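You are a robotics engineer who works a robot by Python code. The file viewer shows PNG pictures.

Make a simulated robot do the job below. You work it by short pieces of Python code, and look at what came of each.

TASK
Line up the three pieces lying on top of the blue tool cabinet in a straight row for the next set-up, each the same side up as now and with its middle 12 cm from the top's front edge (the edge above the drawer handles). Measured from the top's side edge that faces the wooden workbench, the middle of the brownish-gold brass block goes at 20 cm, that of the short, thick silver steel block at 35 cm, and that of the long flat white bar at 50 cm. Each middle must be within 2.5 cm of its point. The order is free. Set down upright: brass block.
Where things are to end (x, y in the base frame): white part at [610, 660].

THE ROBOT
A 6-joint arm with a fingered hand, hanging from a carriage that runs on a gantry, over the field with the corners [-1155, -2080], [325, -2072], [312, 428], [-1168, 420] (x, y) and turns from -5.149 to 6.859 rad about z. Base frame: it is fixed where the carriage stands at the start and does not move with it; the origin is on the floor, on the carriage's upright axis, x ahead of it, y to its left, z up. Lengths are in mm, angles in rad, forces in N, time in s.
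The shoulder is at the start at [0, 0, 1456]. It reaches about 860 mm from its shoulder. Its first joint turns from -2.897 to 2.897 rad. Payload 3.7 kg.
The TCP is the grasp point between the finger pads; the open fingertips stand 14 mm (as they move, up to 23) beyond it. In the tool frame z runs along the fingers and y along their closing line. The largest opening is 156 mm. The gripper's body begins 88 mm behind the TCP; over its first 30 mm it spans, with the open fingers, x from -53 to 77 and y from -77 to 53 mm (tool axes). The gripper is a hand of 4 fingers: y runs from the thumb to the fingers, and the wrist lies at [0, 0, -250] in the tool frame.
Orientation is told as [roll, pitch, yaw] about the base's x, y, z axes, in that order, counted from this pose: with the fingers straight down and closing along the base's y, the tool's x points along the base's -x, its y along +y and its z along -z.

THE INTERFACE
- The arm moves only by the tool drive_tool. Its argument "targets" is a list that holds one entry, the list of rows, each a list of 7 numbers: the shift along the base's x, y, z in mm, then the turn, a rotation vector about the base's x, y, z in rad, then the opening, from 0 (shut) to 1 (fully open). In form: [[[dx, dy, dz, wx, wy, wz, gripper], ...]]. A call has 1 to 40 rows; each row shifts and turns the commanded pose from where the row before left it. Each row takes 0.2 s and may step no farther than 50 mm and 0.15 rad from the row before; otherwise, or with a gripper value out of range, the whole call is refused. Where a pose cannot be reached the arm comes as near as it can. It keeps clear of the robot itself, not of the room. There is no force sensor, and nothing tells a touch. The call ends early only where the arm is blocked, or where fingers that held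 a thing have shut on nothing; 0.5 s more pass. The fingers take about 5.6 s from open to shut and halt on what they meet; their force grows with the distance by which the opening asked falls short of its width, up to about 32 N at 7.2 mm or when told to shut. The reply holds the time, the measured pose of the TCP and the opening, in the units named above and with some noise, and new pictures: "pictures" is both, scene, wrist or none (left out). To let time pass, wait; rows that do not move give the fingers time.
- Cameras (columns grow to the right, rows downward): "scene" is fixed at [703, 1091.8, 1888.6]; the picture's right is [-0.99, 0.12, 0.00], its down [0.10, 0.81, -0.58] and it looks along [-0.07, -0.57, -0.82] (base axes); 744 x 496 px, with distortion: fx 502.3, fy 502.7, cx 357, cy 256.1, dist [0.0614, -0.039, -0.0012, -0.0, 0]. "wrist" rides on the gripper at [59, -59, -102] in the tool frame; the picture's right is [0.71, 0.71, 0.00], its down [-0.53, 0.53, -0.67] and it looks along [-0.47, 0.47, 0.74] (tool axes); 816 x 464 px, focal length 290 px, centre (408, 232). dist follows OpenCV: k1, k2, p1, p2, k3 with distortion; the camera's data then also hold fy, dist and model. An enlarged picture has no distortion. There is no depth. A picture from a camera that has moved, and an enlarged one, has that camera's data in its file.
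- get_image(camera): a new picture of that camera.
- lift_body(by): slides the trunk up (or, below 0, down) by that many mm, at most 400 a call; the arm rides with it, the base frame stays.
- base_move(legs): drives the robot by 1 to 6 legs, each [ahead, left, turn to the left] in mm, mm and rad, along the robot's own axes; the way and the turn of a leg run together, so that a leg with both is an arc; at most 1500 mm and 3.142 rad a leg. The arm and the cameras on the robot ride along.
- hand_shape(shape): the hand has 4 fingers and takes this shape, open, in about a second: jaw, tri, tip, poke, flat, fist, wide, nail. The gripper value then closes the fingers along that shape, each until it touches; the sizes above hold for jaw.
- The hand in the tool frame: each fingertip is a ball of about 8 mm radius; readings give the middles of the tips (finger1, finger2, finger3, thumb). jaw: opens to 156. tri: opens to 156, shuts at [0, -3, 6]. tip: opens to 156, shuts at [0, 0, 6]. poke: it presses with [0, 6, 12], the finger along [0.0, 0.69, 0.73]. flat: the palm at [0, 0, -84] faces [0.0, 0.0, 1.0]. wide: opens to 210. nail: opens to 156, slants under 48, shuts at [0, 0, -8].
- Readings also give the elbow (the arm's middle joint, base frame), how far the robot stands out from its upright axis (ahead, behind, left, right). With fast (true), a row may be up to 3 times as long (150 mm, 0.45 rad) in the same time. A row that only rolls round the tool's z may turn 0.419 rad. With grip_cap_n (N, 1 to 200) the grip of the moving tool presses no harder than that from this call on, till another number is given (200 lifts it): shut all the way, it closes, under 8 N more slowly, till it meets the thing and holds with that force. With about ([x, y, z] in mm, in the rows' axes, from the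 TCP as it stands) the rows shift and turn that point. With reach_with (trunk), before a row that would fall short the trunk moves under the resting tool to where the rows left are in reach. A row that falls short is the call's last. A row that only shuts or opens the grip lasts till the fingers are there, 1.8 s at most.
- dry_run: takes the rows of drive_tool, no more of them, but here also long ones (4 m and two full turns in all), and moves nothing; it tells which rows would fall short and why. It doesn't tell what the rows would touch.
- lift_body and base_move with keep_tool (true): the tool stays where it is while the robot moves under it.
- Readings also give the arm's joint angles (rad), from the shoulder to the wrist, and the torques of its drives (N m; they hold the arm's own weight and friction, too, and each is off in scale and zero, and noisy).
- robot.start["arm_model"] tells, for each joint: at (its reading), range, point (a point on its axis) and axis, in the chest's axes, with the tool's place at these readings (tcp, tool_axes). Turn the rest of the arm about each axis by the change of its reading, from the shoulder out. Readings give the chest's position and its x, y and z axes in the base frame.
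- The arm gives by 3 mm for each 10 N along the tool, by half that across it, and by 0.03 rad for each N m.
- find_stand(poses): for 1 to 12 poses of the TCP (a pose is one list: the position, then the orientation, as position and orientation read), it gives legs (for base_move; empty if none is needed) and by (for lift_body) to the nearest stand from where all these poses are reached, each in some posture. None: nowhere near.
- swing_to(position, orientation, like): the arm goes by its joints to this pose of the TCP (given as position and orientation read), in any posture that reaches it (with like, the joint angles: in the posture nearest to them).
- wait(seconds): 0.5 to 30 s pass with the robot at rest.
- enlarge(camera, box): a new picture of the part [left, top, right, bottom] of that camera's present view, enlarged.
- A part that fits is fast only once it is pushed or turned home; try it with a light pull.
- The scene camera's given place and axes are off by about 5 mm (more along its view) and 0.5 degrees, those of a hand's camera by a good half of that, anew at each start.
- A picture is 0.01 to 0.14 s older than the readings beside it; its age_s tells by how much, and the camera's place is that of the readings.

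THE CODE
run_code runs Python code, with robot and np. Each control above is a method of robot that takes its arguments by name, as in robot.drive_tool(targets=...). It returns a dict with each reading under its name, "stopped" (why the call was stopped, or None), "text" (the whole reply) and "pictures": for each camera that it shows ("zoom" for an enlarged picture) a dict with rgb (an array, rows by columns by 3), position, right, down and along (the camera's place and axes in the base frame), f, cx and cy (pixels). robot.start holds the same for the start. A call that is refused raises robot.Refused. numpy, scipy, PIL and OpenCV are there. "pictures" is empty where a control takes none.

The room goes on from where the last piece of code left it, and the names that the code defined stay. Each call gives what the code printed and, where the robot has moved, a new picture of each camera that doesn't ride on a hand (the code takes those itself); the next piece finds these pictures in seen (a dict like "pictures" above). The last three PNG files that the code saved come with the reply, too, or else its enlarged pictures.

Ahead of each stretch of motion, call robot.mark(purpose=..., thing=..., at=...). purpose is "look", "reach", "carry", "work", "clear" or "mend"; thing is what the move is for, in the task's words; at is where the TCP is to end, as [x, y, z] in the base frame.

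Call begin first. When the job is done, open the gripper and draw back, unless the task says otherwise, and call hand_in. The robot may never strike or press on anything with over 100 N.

Request:
begin()

```text
The code runs in /workdir/runs/start0.
time_s: 0.0
position: [208.2, 385.7, 987.1]
orientation: [0.0, -0.001, 0.0]
gripper_width: 156.1
shape: jaw
fingertips: [[86.2, 0.4, 6.2], [-0.3, 85.5, 5.6], [-85.4, -0.1, 6.3], [-0.4, -86.1, 6.2]]
joint angles: [-1.079, 0.456, 0.0, 1.518, 0.0, -1.974, -0.492]
joint torques: [-0.03, 12.68, 1.53, 4.93, 0.0, 0.13, -0.07]
elbow: [84.6, 157.1, 1165.8]
trunk travel left (down, up): [-523.0, 156.0]
robot x, y, heading: [-1.7, 1.5, -0.004]
stands out: [302.0, 94.0, 482.0, 94.0]
chest position: [1.2, 0.1, 1456.3]
chest axes: [[1.0, 0.0, 0.0], [0.0, 1.0, 0.0], [0.0, 0.0, 1.0]]
at 0 s; pictures: scene
```

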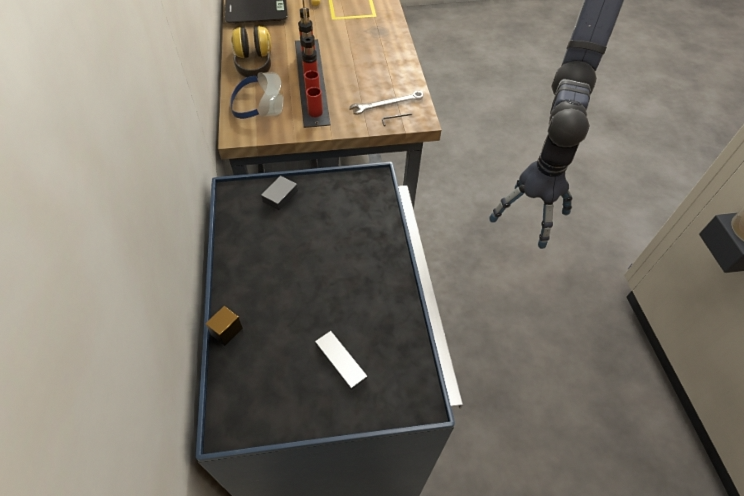

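```python
import json
from PIL import Image
s=robot.start
for k,v in s.items():
    if k not in('pictures','text'): print(k,v)
r=robot.get_image(camera='scene'); sc0=r['pictures']['scene']
print({k:v for k,v in sc0.items() if k!='rgb'})
r=robot.get_image(camera='wrist'); w0=r['pictures']['wrist']
print({k:v for k,v in w0.items() if k!='rgb'})
Image.fromarray(w0['rgb']).save('w0.png')
Image.fromarray(sc0['rgb']).resize((1488,992),Image.LANCZOS).save('s0.png')
```

```text
stopped None
time_s 0.0
position [208.2, 385.7, 987.1]
orientation [0.0, -0.001, 0.0]
gripper_width 156.1
shape jaw
fingertips [[86.2, 0.4, 6.2], [-0.3, 85.5, 5.6], [-85.4, -0.1, 6.3], [-0.4, -86.1, 6.2]]
joint angles [-1.079, 0.456, 0.0, 1.518, 0.0, -1.974, -0.492]
joint torques [-0.03, 12.68, 1.53, 4.93, 0.0, 0.13, -0.07]
elbow [84.6, 157.1, 1165.8]
trunk travel left (down, up) [-523.0, 156.0]
robot x, y, heading [-1.7, 1.5, -0.004]
stands out [302.0, 94.0, 482.0, 94.0]
chest position [1.2, 0.1, 1456.3]
chest axes [[1.0, 0.0, 0.0], [0.0, 1.0, 0.0], [0.0, 0.0, 1.0]]
arm_model {'at': [-1.07826, 0.45571, 0.0, 1.51791, -0.00035, -1.97362, -0.49236], 'range': [[-2.86234, 2.86234], [-1.15192, 2.16421], [0.0, 0.0], [0.03491, 2.56563], [-1.46608, 1.46608], [-2.00713, 2.00713], [-3.00197, 3.00197]], 'point': [[0.0, 0.0, 98.4], [0.0, 0.0, 0.0], [21.2, 39.5, -91.4], [85.5, 159.4, -289.3], [175.8, 327.5, -246.2], [207.6, 386.8, -217.5], [207.6, 386.8, -287.5]], 'axis': [[0.0, 0.0, -1.0], [0.8811, -0.4729, 0.0], [0.0, 0.0, 0.0], [0.8811, -0.4729, 0.0], [0.1854, 0.3454, -0.92], [0.8812, -0.4727, 0.0001], [0.0001, -0.0001, -1.0]], 'slides': [False, False, False, False, False, False, False], 'tcp': [207.6, 386.8, -467.8], 'tool_axes': [[-1.0, 0.0, -0.0001], [0.0, 1.0, -0.0001], [0.0001, -0.0001, -1.0]]}
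{'position': array([ 703. , 1091.8, 1888.6]), 'right': array([-0.9929,  0.1187,  0.    ]), 'down': array([ 0.0969,  0.8106, -0.5776]), 'along': array([-0.0686, -0.5735, -0.8163]), 'f': 502.3, 'cx': 357.0, 'cy': 256.1, 'fy': 502.7, 'dist': array([ 0.0614, -0.039 , -0.0012, -0.    ,  0.    ]), 'model': 'radial', 'age_s': 0.03}
{'position': array([ 147.5,  327. , 1090.7]), 'right': array([-7.061e-01,  7.081e-01, -3.000e-04]), 'down': array([0.527 , 0.5259, 0.6677]), 'along': array([ 0.4729,  0.4712, -0.7445]), 'f': 290.1, 'cx': 408.0, 'cy': 232.0, 'age_s': 0.05}
at 0 s; pictures: w0.png, s0.png
```

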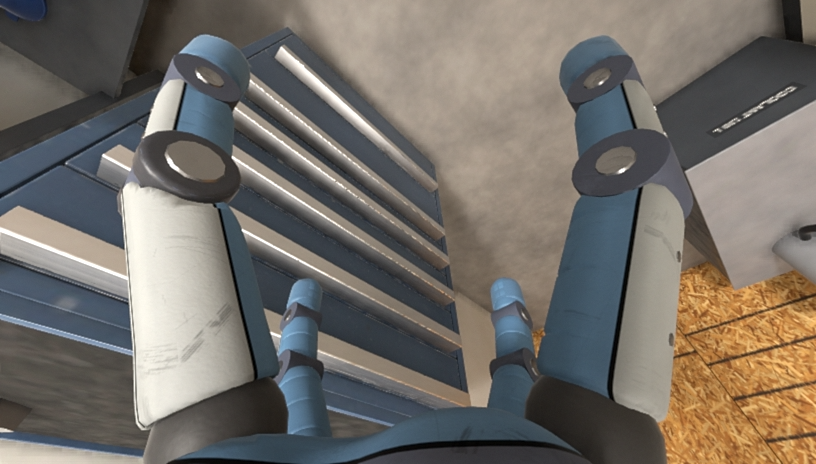

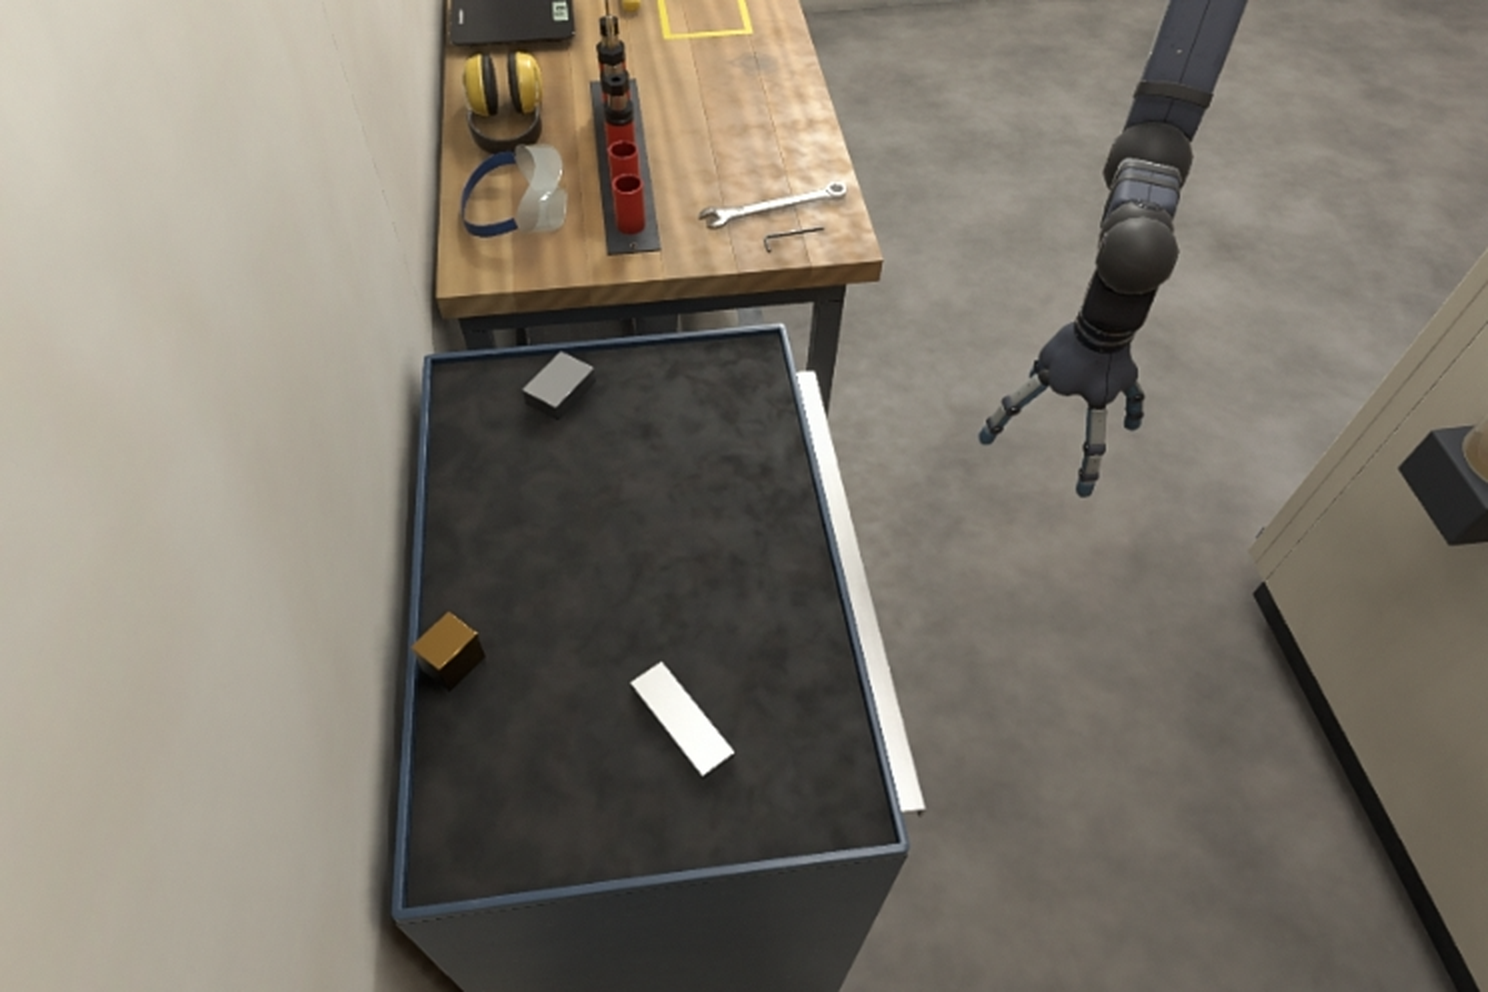

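```python
import cv2
Z={}
def zoom(name,box,cam='scene'):
    r=robot.enlarge(camera=cam,box=box); p=r['pictures']['zoom']; Z[name]=p
    Image.fromarray(p['rgb']).save(name+'.png')
    print(name,p['rgb'].shape,{k:v for k,v in p.items() if k!='rgb'})
    return p
zoom('brass',[180,295,270,355]);zoom('steel',[235,160,325,220]);zoom('bar',[280,320,400,400])
```

```text
brass (500, 744, 3) {'position': array([ 703. , 1091.8, 1888.6]), 'right': array([-0.9929,  0.1187,  0.    ]), 'down': array([ 0.0969,  0.8106, -0.5776]), 'along': array([-0.0686, -0.5735, -0.8163]), 'f': 4193.5, 'cx': 1467.4, 'cy': -322.6, 'age_s': 0.03}
steel (500, 744, 3) {'position': array([ 703. , 1091.8, 1888.6]), 'right': array([-0.9929,  0.1187,  0.    ]), 'down': array([ 0.0969,  0.8106, -0.5776]), 'along': array([-0.0686, -0.5735, -0.8163]), 'f': 4170.5, 'cx': 1009.1, 'cy': 796.5, 'age_s': 0.03}
bar (500, 744, 3) {'position': array([ 703. , 1091.8, 1888.6]), 'right': array([-0.9929,  0.1187,  0.    ]), 'down': array([ 0.0969,  0.8106, -0.5776]), 'along': array([-0.0686, -0.5735, -0.8163]), 'f': 3120.7, 'cx': 477.2, 'cy': -392.9, 'age_s': 0.03}
at 0 s; pictures: brass.png, steel.png, bar.png
```

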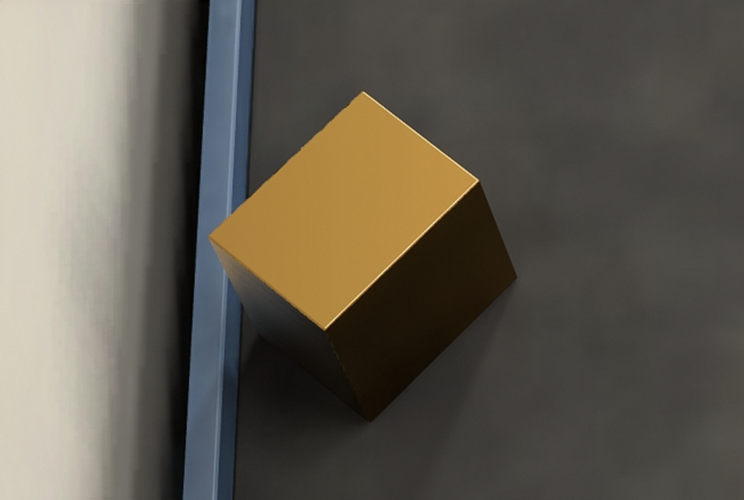

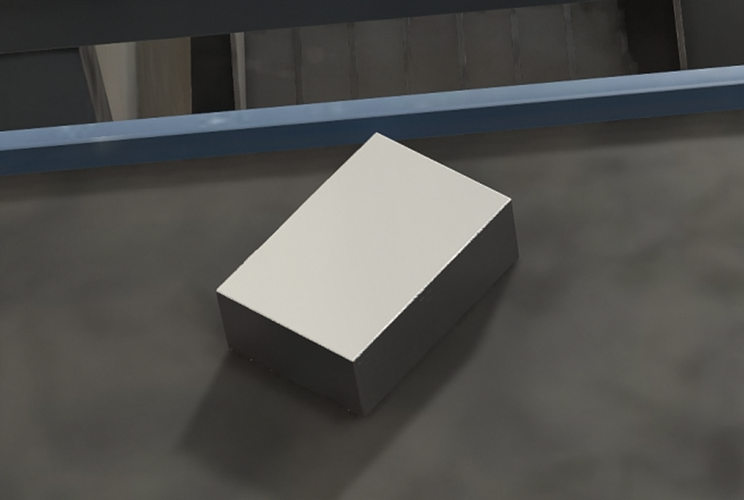

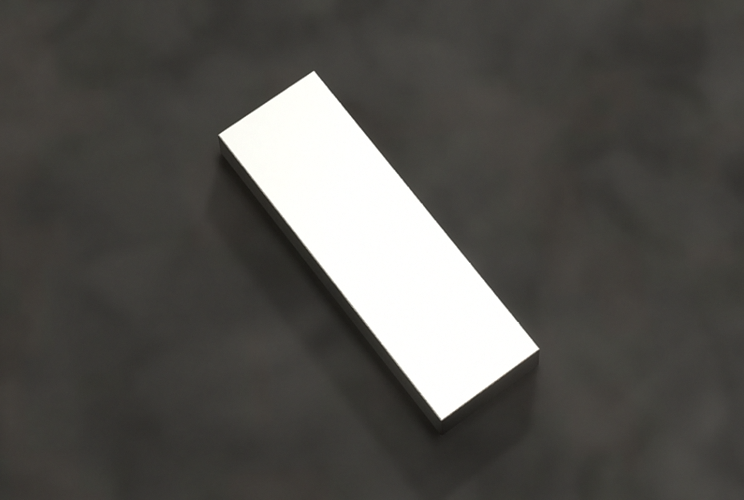

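```python
a=zoom('c1',[360,145,450,205]);b=zoom('c2',[400,385,490,445]);c=zoom('c3',[175,425,265,485]);d=zoom('c4',[180,150,270,210])
im=np.vstack([np.hstack([d['rgb'],a['rgb']]),np.hstack([c['rgb'],b['rgb']])])
import os
for n in('c1','c2','c3','c4'): os.remove(n+'.png')
Image.fromarray(im).save('corners.png')
zoom('wz1',[0,130,260,464],'wrist')
zoom('wz2',[240,150,560,464],'wrist')
```

```text
c1 (500, 744, 3) {'position': array([ 703. , 1091.8, 1888.6]), 'right': array([-0.9929,  0.1187,  0.    ]), 'down': array([ 0.0969,  0.8106, -0.5776]), 'along': array([-0.0686, -0.5735, -0.8163]), 'f': 4162.9, 'cx': -24.6, 'cy': 919.0, 'age_s': 0.03}
c2 (500, 744, 3) {'position': array([ 703. , 1091.8, 1888.6]), 'right': array([-0.9929,  0.1187,  0.    ]), 'down': array([ 0.0969,  0.8106, -0.5776]), 'along': array([-0.0686, -0.5735, -0.8163]), 'f': 4182.0, 'cx': -355.4, 'cy': -1063.3, 'age_s': 0.03}
c3 (500, 744, 3) {'position': array([ 703. , 1091.8, 1888.6]), 'right': array([-0.9929,  0.1187,  0.    ]), 'down': array([ 0.0969,  0.8106, -0.5776]), 'along': array([-0.0686, -0.5735, -0.8163]), 'f': 4205.1, 'cx': 1505.7, 'cy': -1396.0, 'age_s': 0.03}
c4 (500, 744, 3) {'position': array([ 703. , 1091.8, 1888.6]), 'right': array([-0.9929,  0.1187,  0.    ]), 'down': array([ 0.0969,  0.8106, -0.5776]), 'along': array([-0.0686, -0.5735, -0.8163]), 'f': 4193.5, 'cx': 1466.7, 'cy': 880.5, 'age_s': 0.03}
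wz1 (464, 816, 3) {'position': array([ 147.5,  327. , 1090.7]), 'right': array([-7.061e-01,  7.081e-01, -3.000e-04]), 'down': array([0.527 , 0.5259, 0.6677]), 'along': array([ 0.4729,  0.4712, -0.7445]), 'f': 403.1, 'cx': 566.8, 'cy': 141.7, 'age_s': 0.05}
wz2 (464, 816, 3) {'position': array([ 147.5,  327. , 1090.7]), 'right': array([-7.061e-01,  7.081e-01, -3.000e-04]), 'down': array([0.527 , 0.5259, 0.6677]), 'along': array([ 0.4729,  0.4712, -0.7445]), 'f': 428.7, 'cx': 419.8, 'cy': 121.2, 'age_s': 0.05}
at 0 s; pictures: corners.png, wz1.png, wz2.png
```

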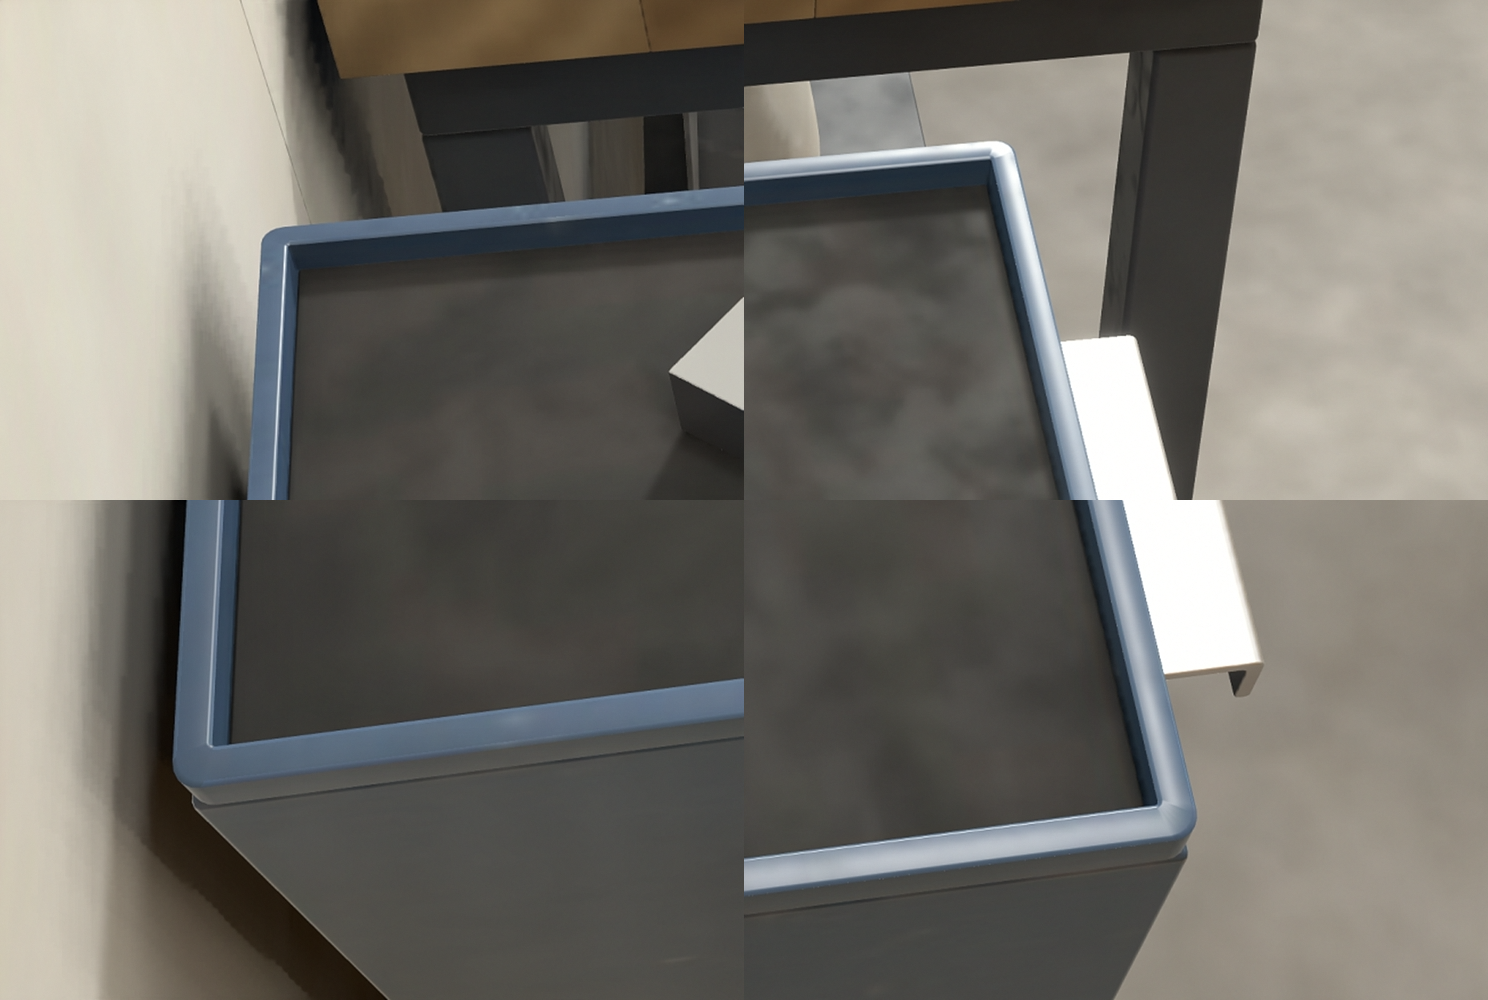

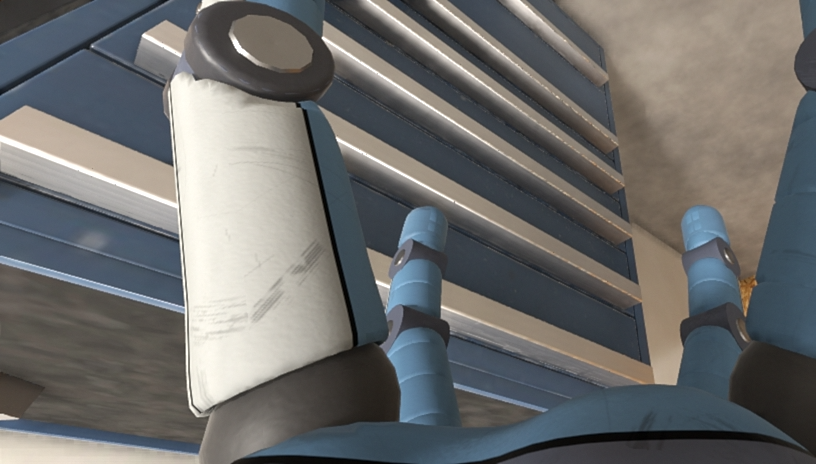

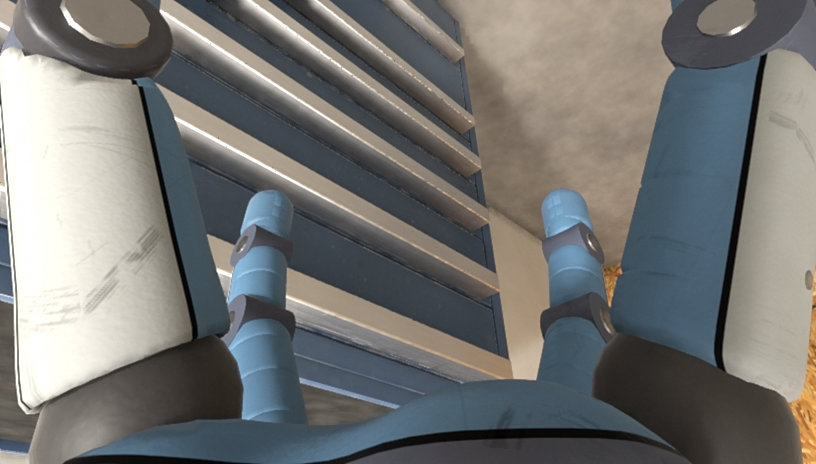

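```python
def ray(p,u,v):
    if 'dist' in p and p['dist'] is not None:
        K=np.array([[p['f'],0,p['cx']],[0,p['fy'],p['cy']],[0,0,1]])
        x,y=cv2.undistortPoints(np.array([[[u,v]]],float),K,np.array(p['dist']))[0,0]
    else: x,y=(u-p['cx'])/p['f'],(v-p['cy'])/p['f']
    d=np.array(p['along'])+x*np.array(p['right'])+y*np.array(p['down'])
    return np.array(p['position'],float),d/np.linalg.norm(d)
def onz(p,u,v,z):
    o,d=ray(p,u,v); return o+d*(z-o[2])/d[2]
def proj(p,X):
    q=np.array(X,float)-p['position']; x,y,z=q@p['right'],q@p['down'],q@p['along']
    x/=z;y/=z
    if 'dist' in p:
        k1,k2,p1,p2,k3=p['dist']; r2=x*x+y*y; g=1+k1*r2+k2*r2**2
        x,y=x*g+2*p1*x*y+p2*(r2+2*x*x),y*g+p1*(r2+2*y*y)+2*p2*x*y
    return np.array([p['cx']+p['f']*x,p['cy']+p.get('fy',p['f'])*y])
np.set_printoptions(precision=1,suppress=True)
o,d1=ray(Z['wz1'],0,263);_,d2=ray(Z['wz2'],393,408)
n=np.cross(d1,d2);n/=np.linalg.norm(n)
print(ray(Z['wz1'],183,314)[1]@n,ray(Z['wz2'],301,384)[1]@n)
for k,uv in (('c1',(248,155)),('c2',(416,305))):
    oo,d=ray(Z[k],*uv); t=((o-oo)@n)/(d@n); print(k,oo+t*d)
for z in (950,970,990,1000,1010):
    print(z,[onz(Z[k],*uv,z)[:2] for k,uv in (('c1',(248,155)),('c2',(416,305)),('c3',(212,246)),('c4',(287,245)))])
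# fingertip check
for t in s['fingertips']:
    X=np.array(s['position'])+np.array([-t[0],t[1],-t[2]]); print(proj(sc0,X)*2)
```

```text
0.0011961055775945584 0.001874044820438988
c1 [507.4 168.7 970.9]
c2 [501.5 829.6 968.1]
950 [array([502.9, 147.7]), array([497.6, 824.4]), array([950.5, 827.4]), array([955.5, 152. ])]
970 [array([507.2, 167.8]), array([501.9, 830.1]), array([945.2, 833. ]), array([950.1, 172. ])]
990 [array([511.5, 187.9]), array([506.3, 835.8]), array([939.9, 838.7]), array([944.7, 192. ])]
1000 [array([513.6, 197.9]), array([508.5, 838.7]), array([937.3, 841.5]), array([942., 202.])]
1010 [array([515.7, 208. ]), array([510.7, 841.5]), array([934.7, 844.3]), array([939.3, 212. ])]
[1136.   422.9]
[1087.8  487.8]
[991.4 436.6]
[1040.7  375.5]
at 0 s; pictures: none, as the robot has not moved
```

```python
p=zoom('hand',[470,175,590,255])
im=p['rgb'].copy()
for t in s['fingertips']:
    X=np.array(s['position'])+np.array([-t[0],t[1],-t[2]]); uv=proj(p,X); print(uv)
    rad=8*p['f']/((X-p['position'])@p['along'])
    cv2.circle(im,tuple(int(round(a)) for a in uv),int(rad),(255,0,0),1)
Image.fromarray(im).save('hand.png')
def height(p,top,bot,zb):
    B=onz(p,*bot,zb); o,d=ray(p,*top); t=((B-o)[:2]@d[:2])/(d[:2]@d[:2]); T=o+t*d; return T[2]-zb,np.linalg.norm((T-B)[:2])
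zm=958
print('rim',height(Z['c4'],(287,245),(299,269),zm),height(Z['c1'],(248,155),(243,187),zm))
P={'brass':([(363,91),(479,180),(327,331),(208,237)],[((479,180),(518,279)),((327,331),(371,422))]),
'steel':([(377,132),(512,199),(355,361),(216,291)],[((512,199),(519,257)),((355,361),(363,417)),((216,291),(229,347))]),
'bar':([(314,71),(539,349),(442,420),(219,135)],[((539,349),(538,364)),((442,420),(441,434)),((219,135),(221,152))])}
for k,(top,vs) in P.items():
    hs=[height(Z[k],a,b,zm) for a,b in vs]; h=np.mean([x[0] for x in hs])
    C=np.array([onz(Z[k],*uv,zm+h) for uv in top]); print(k,np.array(hs),C,C.mean(0))
    for i in range(4):
        e=C[(i+1)%4]-C[i]; print('  ',np.linalg.norm(e).round(1),np.degrees(np.arctan2(e[1],e[0])).round(1))
for k,uv in (('c1',(270,142)),('c2',(455,337)),('c3',(172,285)),('c4',(261,230))): print(onz(Z[k],*uv,968))
```

```text
hand (500, 744, 3) {'position': array([ 703. , 1091.8, 1888.6]), 'right': array([-1. ,  0.1,  0. ]), 'down': array([ 0.1,  0.8, -0.6]), 'along': array([-0.1, -0.6, -0.8]), 'f': 3156.3, 'cx': -705.4, 'cy': 506.4, 'age_s': 0.03}
[607.4 229.4]
[460.  430.9]
[162.  270.5]
[313.6  80.7]
rim (np.float64(10.824701707188296), np.float64(1.1652591034225839)) (np.float64(13.831588495358687), np.float64(0.8244512441860303))
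brass [[50.8  0.2]
 [48.6  0.2]] [[ 907.2  562.4 1007.7]
 [ 879.1  590.1 1007.7]
 [ 913.4  625.8 1007.7]
 [ 942.1  597.8 1007.7]] [ 910.5  594.  1007.7]
   39.5 135.4
   49.5 46.1
   40.1 -44.3
   49.7 -134.6
steel [[25.1  0.3]
 [24.5  0.8]
 [24.5  0. ]] [[786.1 190.4 982.7]
 [747.3 222.6 982.7]
 [795.3 280.8 982.7]
 [834.7 249.  982.7]] [790.8 235.7 982.7]
   50.5 140.3
   75.4 50.5
   50.7 -39.0
   76.1 -129.7
bar [[12.2  0.1]
 [11.8  0.4]
 [12.5  0.2]] [[700.7 624.3 970.2]
 [640.2 727.3 970.2]
 [672.4 746.3 970.2]
 [733.1 643.4 970.2]] [686.6 685.3 970.2]
   119.5 120.4
   37.4 30.5
   119.4 -59.5
   37.6 -149.4
[499.1 160.9 968. ]
[494.6 837.4 968. ]
[953.6 839.4 968. ]
[958.7 162.8 968. ]
at 0 s; pictures: hand.png
```

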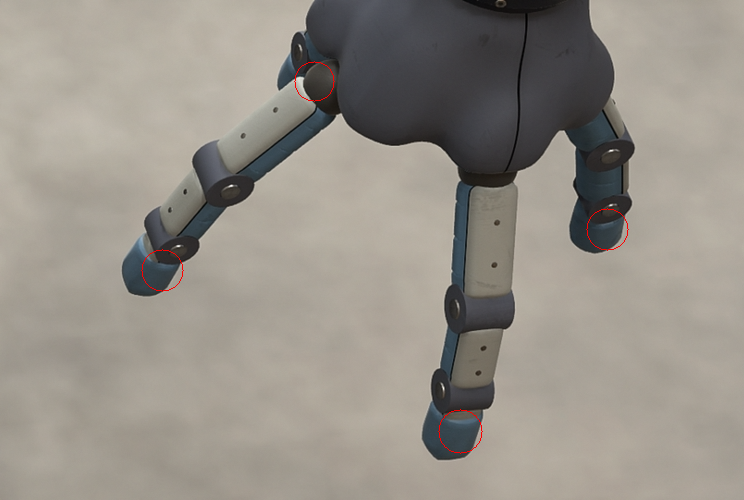

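```python
from scipy.spatial.transform import Rotation as Rot, Slerp
from scipy.optimize import least_squares
np.set_printoptions(precision=2,suppress=True)
R0=np.diag([-1.,1,-1]); AM=s['arm_model']
def ori(yaw,tilt=0,az=0):
    a=np.radians(az); ax=np.array([np.sin(a),-np.cos(a),0])
    return Rot.from_rotvec(ax*np.radians(tilt))*Rot.from_euler('z',yaw,degrees=True)
def fk(q):
    R=np.eye(3);t=np.zeros(3)
    for i in range(7):
        a=np.array(AM['axis'][i]);p=np.array(AM['point'][i])
        Ri=Rot.from_rotvec(a*(q[i]-AM['at'][i])).as_matrix()
        t=t+R@(p-Ri@p);R=R@Ri
    return R@np.array(AM['tcp'])+t,R@np.array(AM['tool_axes']).T
def ik(P,O,chest,head):
    H=Rot.from_euler('z',head).as_matrix()
    Pl=H.T@(np.array(P)-chest);Rl=H.T@O.as_matrix()@R0
    lo=np.array(AM['range'])[:,0]-1e-6;hi=np.array(AM['range'])[:,1]+1e-6
    def f(q):
        p,R=fk(q);return np.r_[p-Pl,300*Rot.from_matrix(R@Rl.T).as_rotvec()]
    q0=np.array(AM['at']);q0[0]=-np.arctan2(Pl[1],Pl[0]);q0[5]=-1.7;q0[2]=0
    r=least_squares(f,q0,bounds=(lo,hi));return r.x,np.linalg.norm(r.fun)
print((ori(0,18,0).as_matrix()@R0)[:,2])
hd=np.radians(-45)
for nm,P_,O,zc in [('pre',[800,565,1075],ori(-44.5,18,5),1456),('bh',[904,594,1045],ori(-44.5,18,5),1456),('b',[904,594,994],ori(-44.5,18,5),1456),
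 ('bth',[613,360,1030],ori(-90,18,-40.5),1456),('bt',[613,360,994],ori(-90,18,-40.5),1456),
 ('sh',[786,236,1040],ori(-129.5),1521),('s',[786,236,976],ori(-129.5),1521),('sth',[612,510,1040],ori(-90),1521),('st',[612,510,976],ori(-90),1521),
 ('wh',[682,685,1040],ori(-59.6),1521),('w',[682,685,973],ori(-59.6),1521),('wt',[610,660,973],ori(-90),1521),('wth',[610,660,1070],ori(-90),1521)]:
    print(nm,*ik(P_,O,np.array([305,415,zc]),hd))
print(robot.find_stand(poses=[[904,594,994,*ori(-44.5,18,5).as_euler('xyz')],[613,360,994,*ori(-90,18,-40.5).as_euler('xyz')]])['text'])
def smooth(n): 
    t=np.linspace(0,1,n+1); return (1-np.cos(np.pi*t))/2
def mkrows(Ps,Os,gs):
    rows=[]
    for i in range(1,len(Ps)):
        rows.append([*map(float,Ps[i]-Ps[i-1]),*map(float,(Os[i]*Os[i-1].inv()).as_rotvec()),float(np.clip(gs[i]/156,0,1))])
    A=np.array(rows);print('rows',len(rows),'max step',np.linalg.norm(A[:,:3],axis=1).max().round(1),np.linalg.norm(A[:,3:6],axis=1).max().round(3))
    return rows
def bez(ctrl,u):
    C=np.array(ctrl,float);t=np.linspace(0,1,400)[:,None,None]
    B=np.repeat(C[None],400,0)
    while B.shape[1]>1: B=B[:,:-1]*(1-t)+B[:,1:]*t
    B=B[:,0];L=np.r_[0,np.cumsum(np.linalg.norm(np.diff(B,axis=0),axis=1))];L/=L[-1]
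    return np.stack([np.interp(u,L,B[:,k]) for k in range(3)],1)
def path(ctrl,O0,O1,g0,g1,n,rot=(0,1),gr=(0,1)):
    u=smooth(n);Ps=bez(ctrl,u)
    Os=Slerp([0,1],Rot.concatenate([O0,O1]))(np.clip((u-rot[0])/(rot[1]-rot[0]),0,1))
    t=np.linspace(0,1,n+1);gs=g0+(g1-g0)*np.clip((t-gr[0])/(gr[1]-gr[0]),0,1)
    return mkrows(Ps,Os,gs)
def pose(r): return np.array(r['position'],float),Rot.from_euler('xyz',r['orientation'])
P0,O0=pose(s)
Hh=Rot.from_euler('z',-hd)
P1=Hh.apply([495,150,0])+[0,0,1075];O1=Hh*ori(-44.5,18,5)
rows1=path([P0,P1],O0,O1,156,108,9)
print(P1,robot.dry_run(targets=[rows1])['text'])
```

```text
[ 0.31  0.   -0.95]
pre [-1.08  0.55  0.    1.65 -0.2  -1.9  -0.32] 0.00010450868175314245
bh [-1.18  0.92  0.    0.8   0.56 -1.4  -0.97] 0.04860294351444487
b [-1.14  0.89  0.    0.66  0.25 -1.24 -0.7 ] 0.02983483181812188
bth [-0.64 -0.04  0.    2.32 -0.37 -2.01  0.17] 12.682629970506465
bt [-0.63 -0.06  0.    2.23 -0.47 -1.94  0.27] 0.00015045439376469715
sh [-0.43  0.7   0.    1.03  0.   -1.73  0.33] 0.00017684438063416688
s [-0.43  0.74  0.    0.72 -0.   -1.45  0.33] 0.01345541538585617
sth [-1.09  0.08  0.    1.96 -0.   -2.01  0.3 ] 18.65911232135992
st [-1.09  0.06  0.    1.79  0.   -1.86  0.3 ] 5.609627898539298e-05
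wh [-1.41  0.52  0.    1.35  0.   -1.87  0.09] 8.61746109667155e-05
w [-1.41  0.51  0.    1.12  0.   -1.63  0.09] 0.03490903076199095
wt [-1.46  0.27  0.    1.51  0.   -1.78  0.68] 0.00015837783312545645
wth [-1.46  0.31  0.    1.74 -0.   -2.01  0.68] 25.419481493290718
legs: None
by: None
rows 9 max step 20.5 0.054
[ 243.95  456.08 1075.  ] every row is in reach
fingertips at the last pose, as now bent (base frame): [[160.0, 460.0, 1053.0], [242.0, 542.0, 1091.0], [329.0, 457.0, 1088.0], [247.0, 375.0, 1050.0]]
at 0 s; pictures: scene
```

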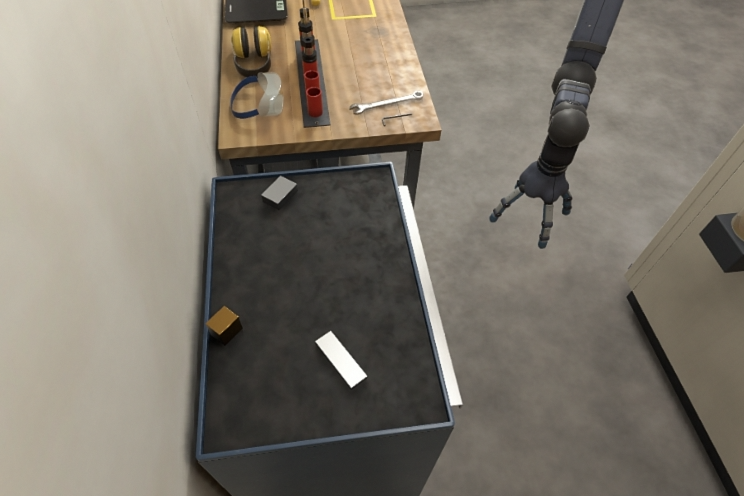

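```python
def azim(P,B): return np.degrees(np.arctan2(P[1]-B[1],P[0]-B[0]))
for B,T,z1,z2 in (((305,410),20,1456,1525),):
  a0=azim((904,594),B)
  for nm,P_,O,zc in [('pre',[805,563,1075],ori(-44.5,T,a0),z1),('bh',[904,594,1045],ori(-44.5,T,a0),z1),('b',[904,594,994],ori(-44.5,T,a0),z1),
   ('bth_rad',[613,360,1025],ori(-44.5-a0+azim((613,360),B),T,azim((613,360),B)),z1),
   ('bth',[613,360,1015],ori(-90,T,a0-45.5),z1),('bt',[613,360,994],ori(-90,T,a0-45.5),z1),
   ('sh',[786,236,1030],ori(-129.5),z2),('s',[786,236,980],ori(-129.5),z2),('sth',[612,510,1025],ori(-90),z2),('st',[612,510,980],ori(-90),z2),
   ('wh',[682,685,1040],ori(-59.6),z2),('w',[682,685,976],ori(-59.6),z2),('wt',[610,660,976],ori(-90),z2),('wth',[610,660,1045],ori(-90),z2)]:
    print(nm,*ik(P_,O,np.array([*B,zc]),hd))
B=(305,410);T=20;a0=azim((904,594),B)
P1=Hh.apply([500,153.6,0])+[0,0,1075];O1=Hh*ori(-44.5,T,a0)
rows1=path([P0,P1],O0,O1,156,108,9)
print(P1,robot.dry_run(targets=[rows1])['text'])
print(robot.find_stand(poses=[[904,594,994,*ori(-44.5,T,a0).as_euler('xyz')]])['text'])
print(robot.find_stand(poses=[[786,236,980,*ori(-129.5).as_euler('xyz')],[612,510,980,*ori(-90).as_euler('xyz')],[682,685,976,*ori(-59.6).as_euler('xyz')]])['text'])
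```

```text
pre [-1.08  0.53  0.    1.67  0.   -1.86 -0.5 ] 7.576996334556016e-05
bh [-1.08  0.83  0.    0.97 -0.   -1.45 -0.49] 0.02468754974173304
b [-1.08  0.83  0.    0.78 -0.   -1.26 -0.5 ] 0.0007101465939876546
bth_rad [-0.62 -0.1   0.    2.37  0.   -1.93 -0.5 ] 0.00019375956044770875
bth [-0.64 -0.09  0.    2.33 -0.34 -1.93  0.15] 0.0001566275327905261
bt [-0.62 -0.12  0.    2.27 -0.42 -1.85  0.22] 6.581758169700809e-05
sh [-0.44  0.69  0.    0.99  0.   -1.68  0.34] 0.023047246284889272
s [-0.44  0.72  0.    0.74  0.   -1.46  0.34] 0.07235793128166322
sth [-1.1   0.09  0.    1.92 -0.   -2.01  0.31] 3.470814005560158
st [-1.1   0.07  0.    1.79  0.   -1.86  0.31] 6.499949644944668e-05
wh [-1.42  0.53  0.    1.32  0.   -1.85  0.1 ] 8.791916050048703e-05
w [-1.42  0.52  0.    1.1   0.01 -1.62  0.09] 0.09773011683998528
wt [-1.47  0.28  0.    1.49  0.   -1.77  0.69] 0.0001458320882875649
wth [-1.47  0.32  0.    1.69  0.   -2.01  0.69] 1.3531253291041407
rows 9 max step 21.2 0.061
[ 244.94  462.16 1075.  ] every row is in reach
fingertips at the last pose, as now bent (base frame): [[160.0, 466.0, 1057.0], [242.0, 547.0, 1096.0], [330.0, 464.0, 1084.0], [248.0, 383.0, 1045.0]]
legs: [[309.1, 428.0, 0.0]]
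by: -200.0
legs: None
by: None
at 0 s; pictures: scene
```

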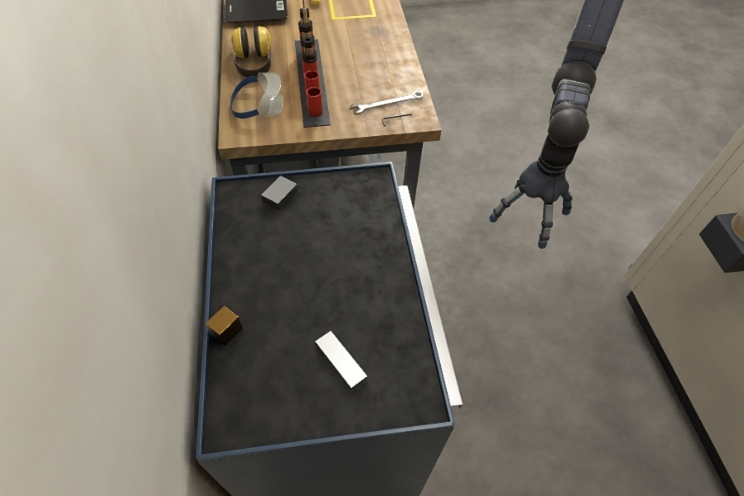

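```python
def rel(P,O,dz=0): return Hh.apply(np.array(P,float)-[B[0],B[1],0])-[0,0,dz],Hh*O
seq=[(P0,O0),(P1,O1),rel([904,594,1045],ori(-44.5,T,a0)),rel([904,594,994],ori(-44.5,T,a0)),rel([890,590,1030],ori(-44.5,T,a0)),rel([613,360,1020],ori(-80,T,a0-35.5)),rel([613,360,994],ori(-90,T,a0-45.5))]
print(robot.dry_run(targets=[mkrows([a for a,b in seq],[b for a,b in seq],[100]*len(seq))])['text'])
seq+=[rel([786,236,1030],ori(-129.5),70),rel([786,236,980],ori(-129.5),70),rel([786,236,1020],ori(-129.5),70),rel([612,510,1020],ori(-90),70),rel([612,510,980],ori(-90),70)]
print(robot.dry_run(targets=[mkrows([a for a,b in seq],[b for a,b in seq],[100]*len(seq))])['text'])
```

```text
rows 6 max step 360.2 0.62
would fall short: row 5, 6 (row 5: joint 4 at its end (1 is at the shoulder); short by 291.0 mm and 0.506 rad; another posture of the arm reaches the last pose; with reach_with the robot looks for a place from which the rows are in reach)
fingertips at the last pose, as now bent (base frame): [[196.0, 246.0, 976.0], [311.0, 244.0, 1015.0], [313.0, 123.0, 1003.0], [198.0, 125.0, 964.0]]
rows 11 max step 360.2 0.77
would fall short: row 5, 6, 7 (row 5: joint 4 at its end (1 is at the shoulder); short by 291.0 mm and 0.506 rad; another posture of the arm reaches the last pose; with reach_with the robot looks for a place from which the rows are in reach)
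fingertips at the last pose, as now bent (base frame): [[85.0, 350.0, 905.0], [207.0, 350.0, 905.0], [207.0, 228.0, 905.0], [85.0, 228.0, 905.0]]
at 0 s; pictures: scene
```

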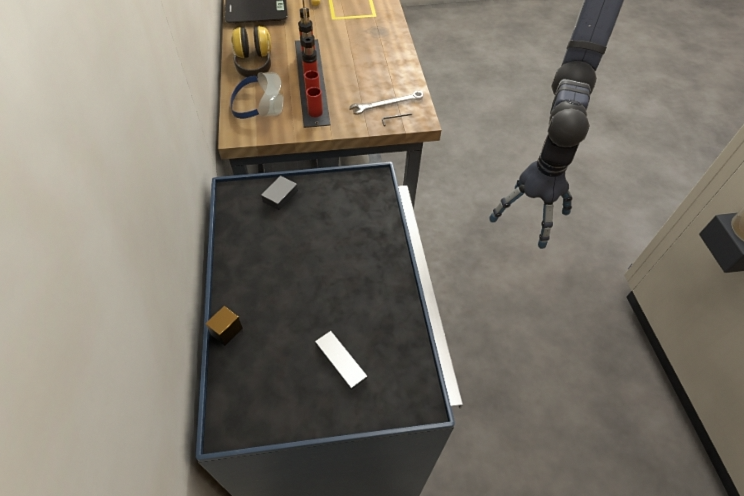

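```python
def ss(x): x=np.clip(x,0,1); return x*x*(3-2*x)
seq=[(P0,O0),(P1,O1),rel([904,594,1045],ori(-44.5,T,a0)),rel([904,594,994],ori(-44.5,T,a0))]
u=smooth(22);Ps=bez([[904,594,994],[904,594,1050],[900,590,1050],[616,362,1035],[613,360,1035],[613,360,994]],u)
extra=-45.5-(azim((613,360),B)-a0)
for ui,p_ in zip(u[1:],Ps[1:]):
    d=azim(p_,B)-a0+extra*ss((ui-0.4)/0.55)
    seq.append(rel(p_,ori(-44.5+d,T,a0+d)))
    print(p_,*ik(p_,ori(-44.5+d,T,a0+d),np.array([*B,1456]),hd))
print(robot.dry_run(targets=[mkrows([a for a,b in seq],[b for a,b in seq],[100]*len(seq))])['text'])
```

```text
[904.   594.   996.13] [-1.08  0.83  0.    0.79 -0.   -1.27 -0.5 ] 0.00166101572516743
[ 903.87  593.89 1002.47] [-1.08  0.83  0.    0.82 -0.   -1.3  -0.5 ] 0.0002960649947077651
[ 902.57  592.81 1012.72] [-1.08  0.82  0.    0.88 -0.   -1.35 -0.5 ] 8.659346661726996e-05
[ 896.3   587.69 1024.24] [-1.08  0.78  0.    0.99 -0.   -1.42 -0.5 ] 0.0017392724105809395
[ 883.83  577.59 1031.88] [-1.07  0.73  0.    1.13 -0.   -1.51 -0.49] 0.0006402539385036056
[ 867.8   564.63 1036.23] [-1.05  0.67  0.    1.27 -0.   -1.58 -0.5 ] 0.01400257342728945
[ 849.32  549.72 1038.72] [-1.04  0.6   0.    1.4   0.   -1.65 -0.5 ] 0.0002622579638618745
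[ 828.96  533.31 1040.03] [-1.02  0.53  0.    1.53  0.   -1.71 -0.5 ] 0.0001456183961632233
[ 807.19  515.79 1040.49] [-0.99  0.46  0.    1.66  0.   -1.77 -0.5 ] 0.00011745822301137622
[ 784.48  497.51 1040.31] [-0.97  0.39  0.    1.77 -0.   -1.82 -0.49] 8.784323370337976e-05
[ 761.3   478.88 1039.6 ] [-0.94  0.32  0.    1.88 -0.04 -1.86 -0.44] 7.502713570619854e-05
[ 738.12  460.25 1038.43] [-0.9   0.26  0.    1.98 -0.08 -1.89 -0.34] 6.277017551169022e-05
[ 715.43  442.03 1036.85] [-0.87  0.2   0.    2.07 -0.14 -1.92 -0.23] 0.00013158898831555957
[ 693.69  424.58 1034.84] [-0.83  0.14  0.    2.14 -0.19 -1.94 -0.12] 0.0001217032860198323
[ 673.36  408.27 1032.37] [-0.79  0.09  0.    2.2  -0.24 -1.96 -0.03] 0.00012108938403618909
[ 654.88  393.46 1029.31] [-0.76  0.04  0.    2.25 -0.27 -1.97  0.05] 0.0002324172299524816
[ 638.7   380.51 1025.41] [-0.72 -0.01  0.    2.29 -0.3  -1.97  0.1 ] 0.0002063412625259686
[ 625.4   369.87 1020.06] [-0.68 -0.05  0.    2.31 -0.32 -1.95  0.14] 0.00018827224608946423
[ 616.3   362.61 1012.  ] [-0.65 -0.08  0.    2.31 -0.35 -1.92  0.16] 0.000115634959007243
[ 613.3   360.23 1002.45] [-0.63 -0.11  0.    2.3  -0.38 -1.88  0.19] 0.00012392259167072297
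[613.01 360.   996.13] [-0.62 -0.11  0.    2.28 -0.41 -1.86  0.21] 0.0001075006537469816
[613. 360. 994.] [-0.62 -0.12  0.    2.27 -0.42 -1.85  0.22] 6.581758169700809e-05
rows 25 max step 122.2 0.349
every row is in reach
fingertips at the last pose, as now bent (base frame): [[196.0, 245.0, 975.0], [311.0, 243.0, 1015.0], [313.0, 122.0, 1003.0], [198.0, 124.0, 964.0]]
at 0 s; pictures: scene
```

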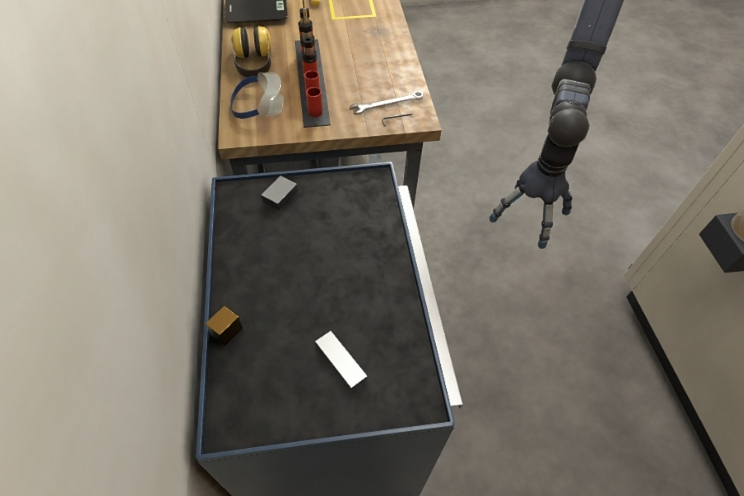

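```python
def show(r):
    for k in('stopped','time_s','position','orientation','gripper_width','fingertips','joint angles','joint torques','robot x, y, heading','chest position'): print(k,r.get(k))
W={}
def wpic(name,up=2):
    r=robot.get_image(camera='wrist');p=r['pictures']['wrist'];W[name]=p
    Image.fromarray(p['rgb']).resize((816*up,464*up),Image.LANCZOS).save(name+'.png');return p
robot.mark(purpose='reach',thing='brass block',at=[805,563,1075])
r=robot.drive_tool(targets=[rows1],pictures='wrist');show(r);W['a']=r['pictures']['wrist']
if not r['stopped']:
    th=hd+0.004
    v=Rot.from_euler('z',0.004-th/2).apply([305,410,0])/(np.sin(th/2)/(th/2))
    print(v)
    r=robot.base_move(legs=[[float(v[0]),float(v[1]),float(th)]]);print(r['text'])
    wpic('w1')
```

```text
stopped None
time_s 2.3
position [246.8, 462.8, 1076.7]
orientation [0.309, -0.16, -0.017]
gripper_width 110.2
fingertips [[62.7, -0.6, 5.8], [0.0, 61.7, 5.6], [-61.7, -0.4, 5.5], [-0.5, -64.1, 5.1]]
joint angles [-1.084, 0.539, 0.0, 1.665, 0.005, -1.859, -0.499]
joint torques [0.42, 13.25, 1.21, 5.19, 0.07, 0.58, -0.02]
robot x, y, heading [-1.7, 1.5, -0.004]
chest position [1.2, 0.1, 1456.3]
[127.1 508.6   0. ]
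time_s: 5.2
position: [805.3, 567.1, 1077.0]
orientation: [0.308, -0.16, -0.8]
gripper_width: 107.1
shape: jaw
fingertips: [[62.7, -0.6, 5.8], [0.0, 61.7, 5.6], [-61.7, -0.4, 5.5], [1.3, -61.8, 6.6]]
joint angles: [-1.084, 0.539, 0.0, 1.665, 0.007, -1.859, -0.501]
joint torques: [0.73, 12.49, 1.04, 4.87, -0.08, 0.5, 0.0]
elbow: [499.6, 471.6, 1184.6]
trunk travel left (down, up): [-523.0, 156.0]
robot x, y, heading: [300.7, 412.8, -0.783]
stands out: [324.0, 94.0, 539.0, 94.0]
chest position: [303.4, 412.3, 1454.3]
chest axes: [[0.7095, -0.7047, 0.0002], [0.7047, 0.7095, 0.0006], [-0.0006, -0.0003, 1.0]]
at 5 s; pictures: scene, w1.png
```

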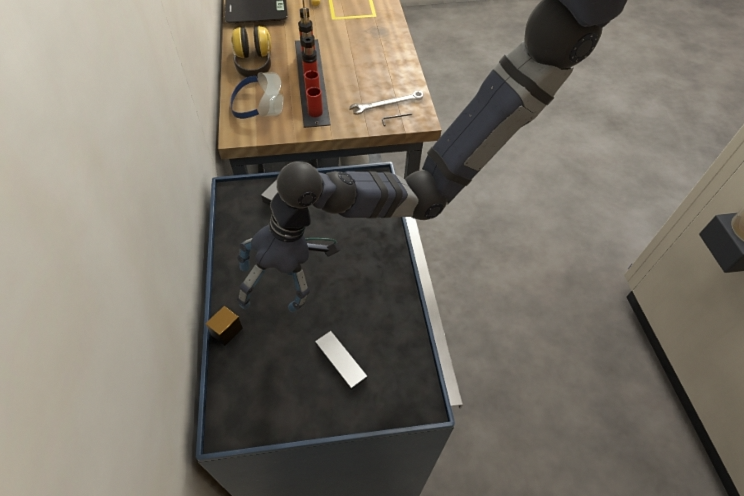

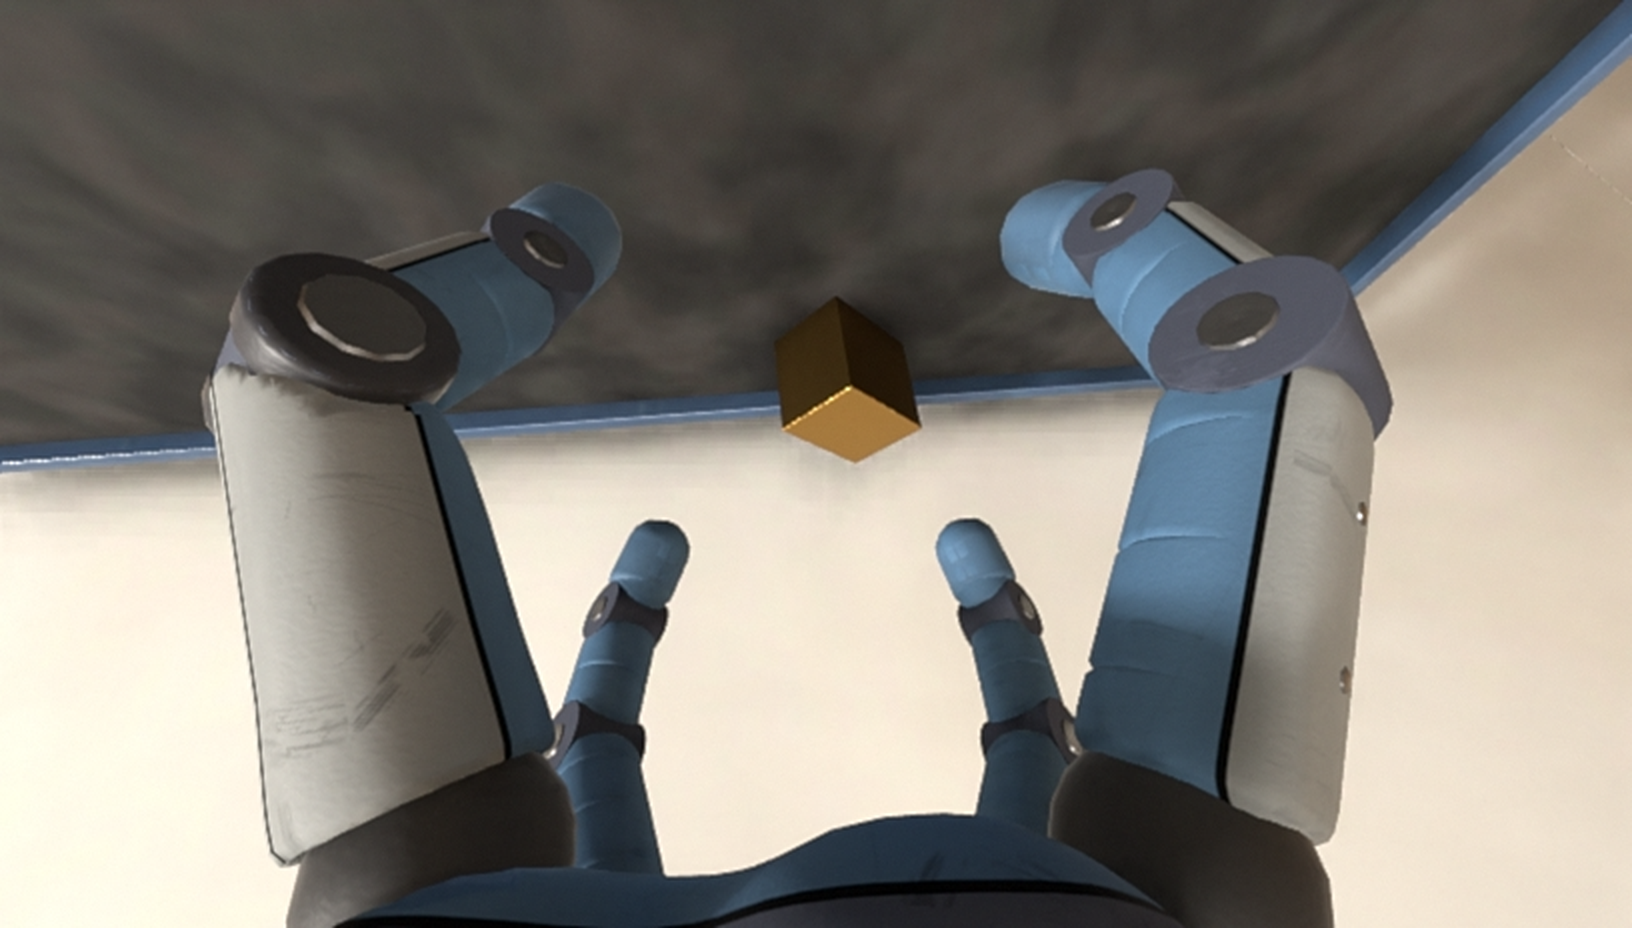

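```python
rA=r
def tipsW(r):
    P_,O_=pose(r);return [P_+O_.as_matrix()@R0@np.array(t) for t in r['fingertips']]
def overlay(name,r):
    p=Z[name];im=p['rgb'].copy()
    for X in tipsW(r):
        uv=proj(p,X);print(X,uv);rad=8*p['f']/((X-p['position'])@p['along'])
        cv2.circle(im,tuple(int(round(a)) for a in uv),int(rad),(255,0,0),1)
    Image.fromarray(im).save(name+'.png')
zoom('wb',[340,140,510,240],'wrist')
zoom('hand2',[210,230,345,320]);overlay('hand2',rA)
Image.fromarray(W['a']['rgb']).resize((1632,928),Image.LANCZOS).save('wa.png')
```

```text
wb (464, 816, 3) {'position': array([ 691.5,  557.4, 1145.5]), 'right': array([-0.03,  0.99,  0.1 ]), 'down': array([ 0.49, -0.07,  0.87]), 'along': array([ 0.87,  0.07, -0.48]), 'f': 1346.2, 'cx': 329.1, 'cy': 426.9, 'age_s': 0.032}
hand2 (500, 744, 3) {'position': array([ 703. , 1091.8, 1888.6]), 'right': array([-0.99,  0.12,  0.  ]), 'down': array([ 0.1 ,  0.81, -0.58]), 'along': array([-0.07, -0.57, -0.82]), 'f': 2782.1, 'cx': 810.1, 'cy': 145.5, 'age_s': 0.045}
[ 763.66  611.68 1061.37] [465.53 423.27]
[ 847.21  610.77 1090.2 ] [202.92 403.83]
[ 849.26  523.69 1081.54] [203.05 202.08]
[ 766.37  525.52 1052.09] [449.21 229.49]
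at 5 s; pictures: wb.png, hand2.png, wa.png
```

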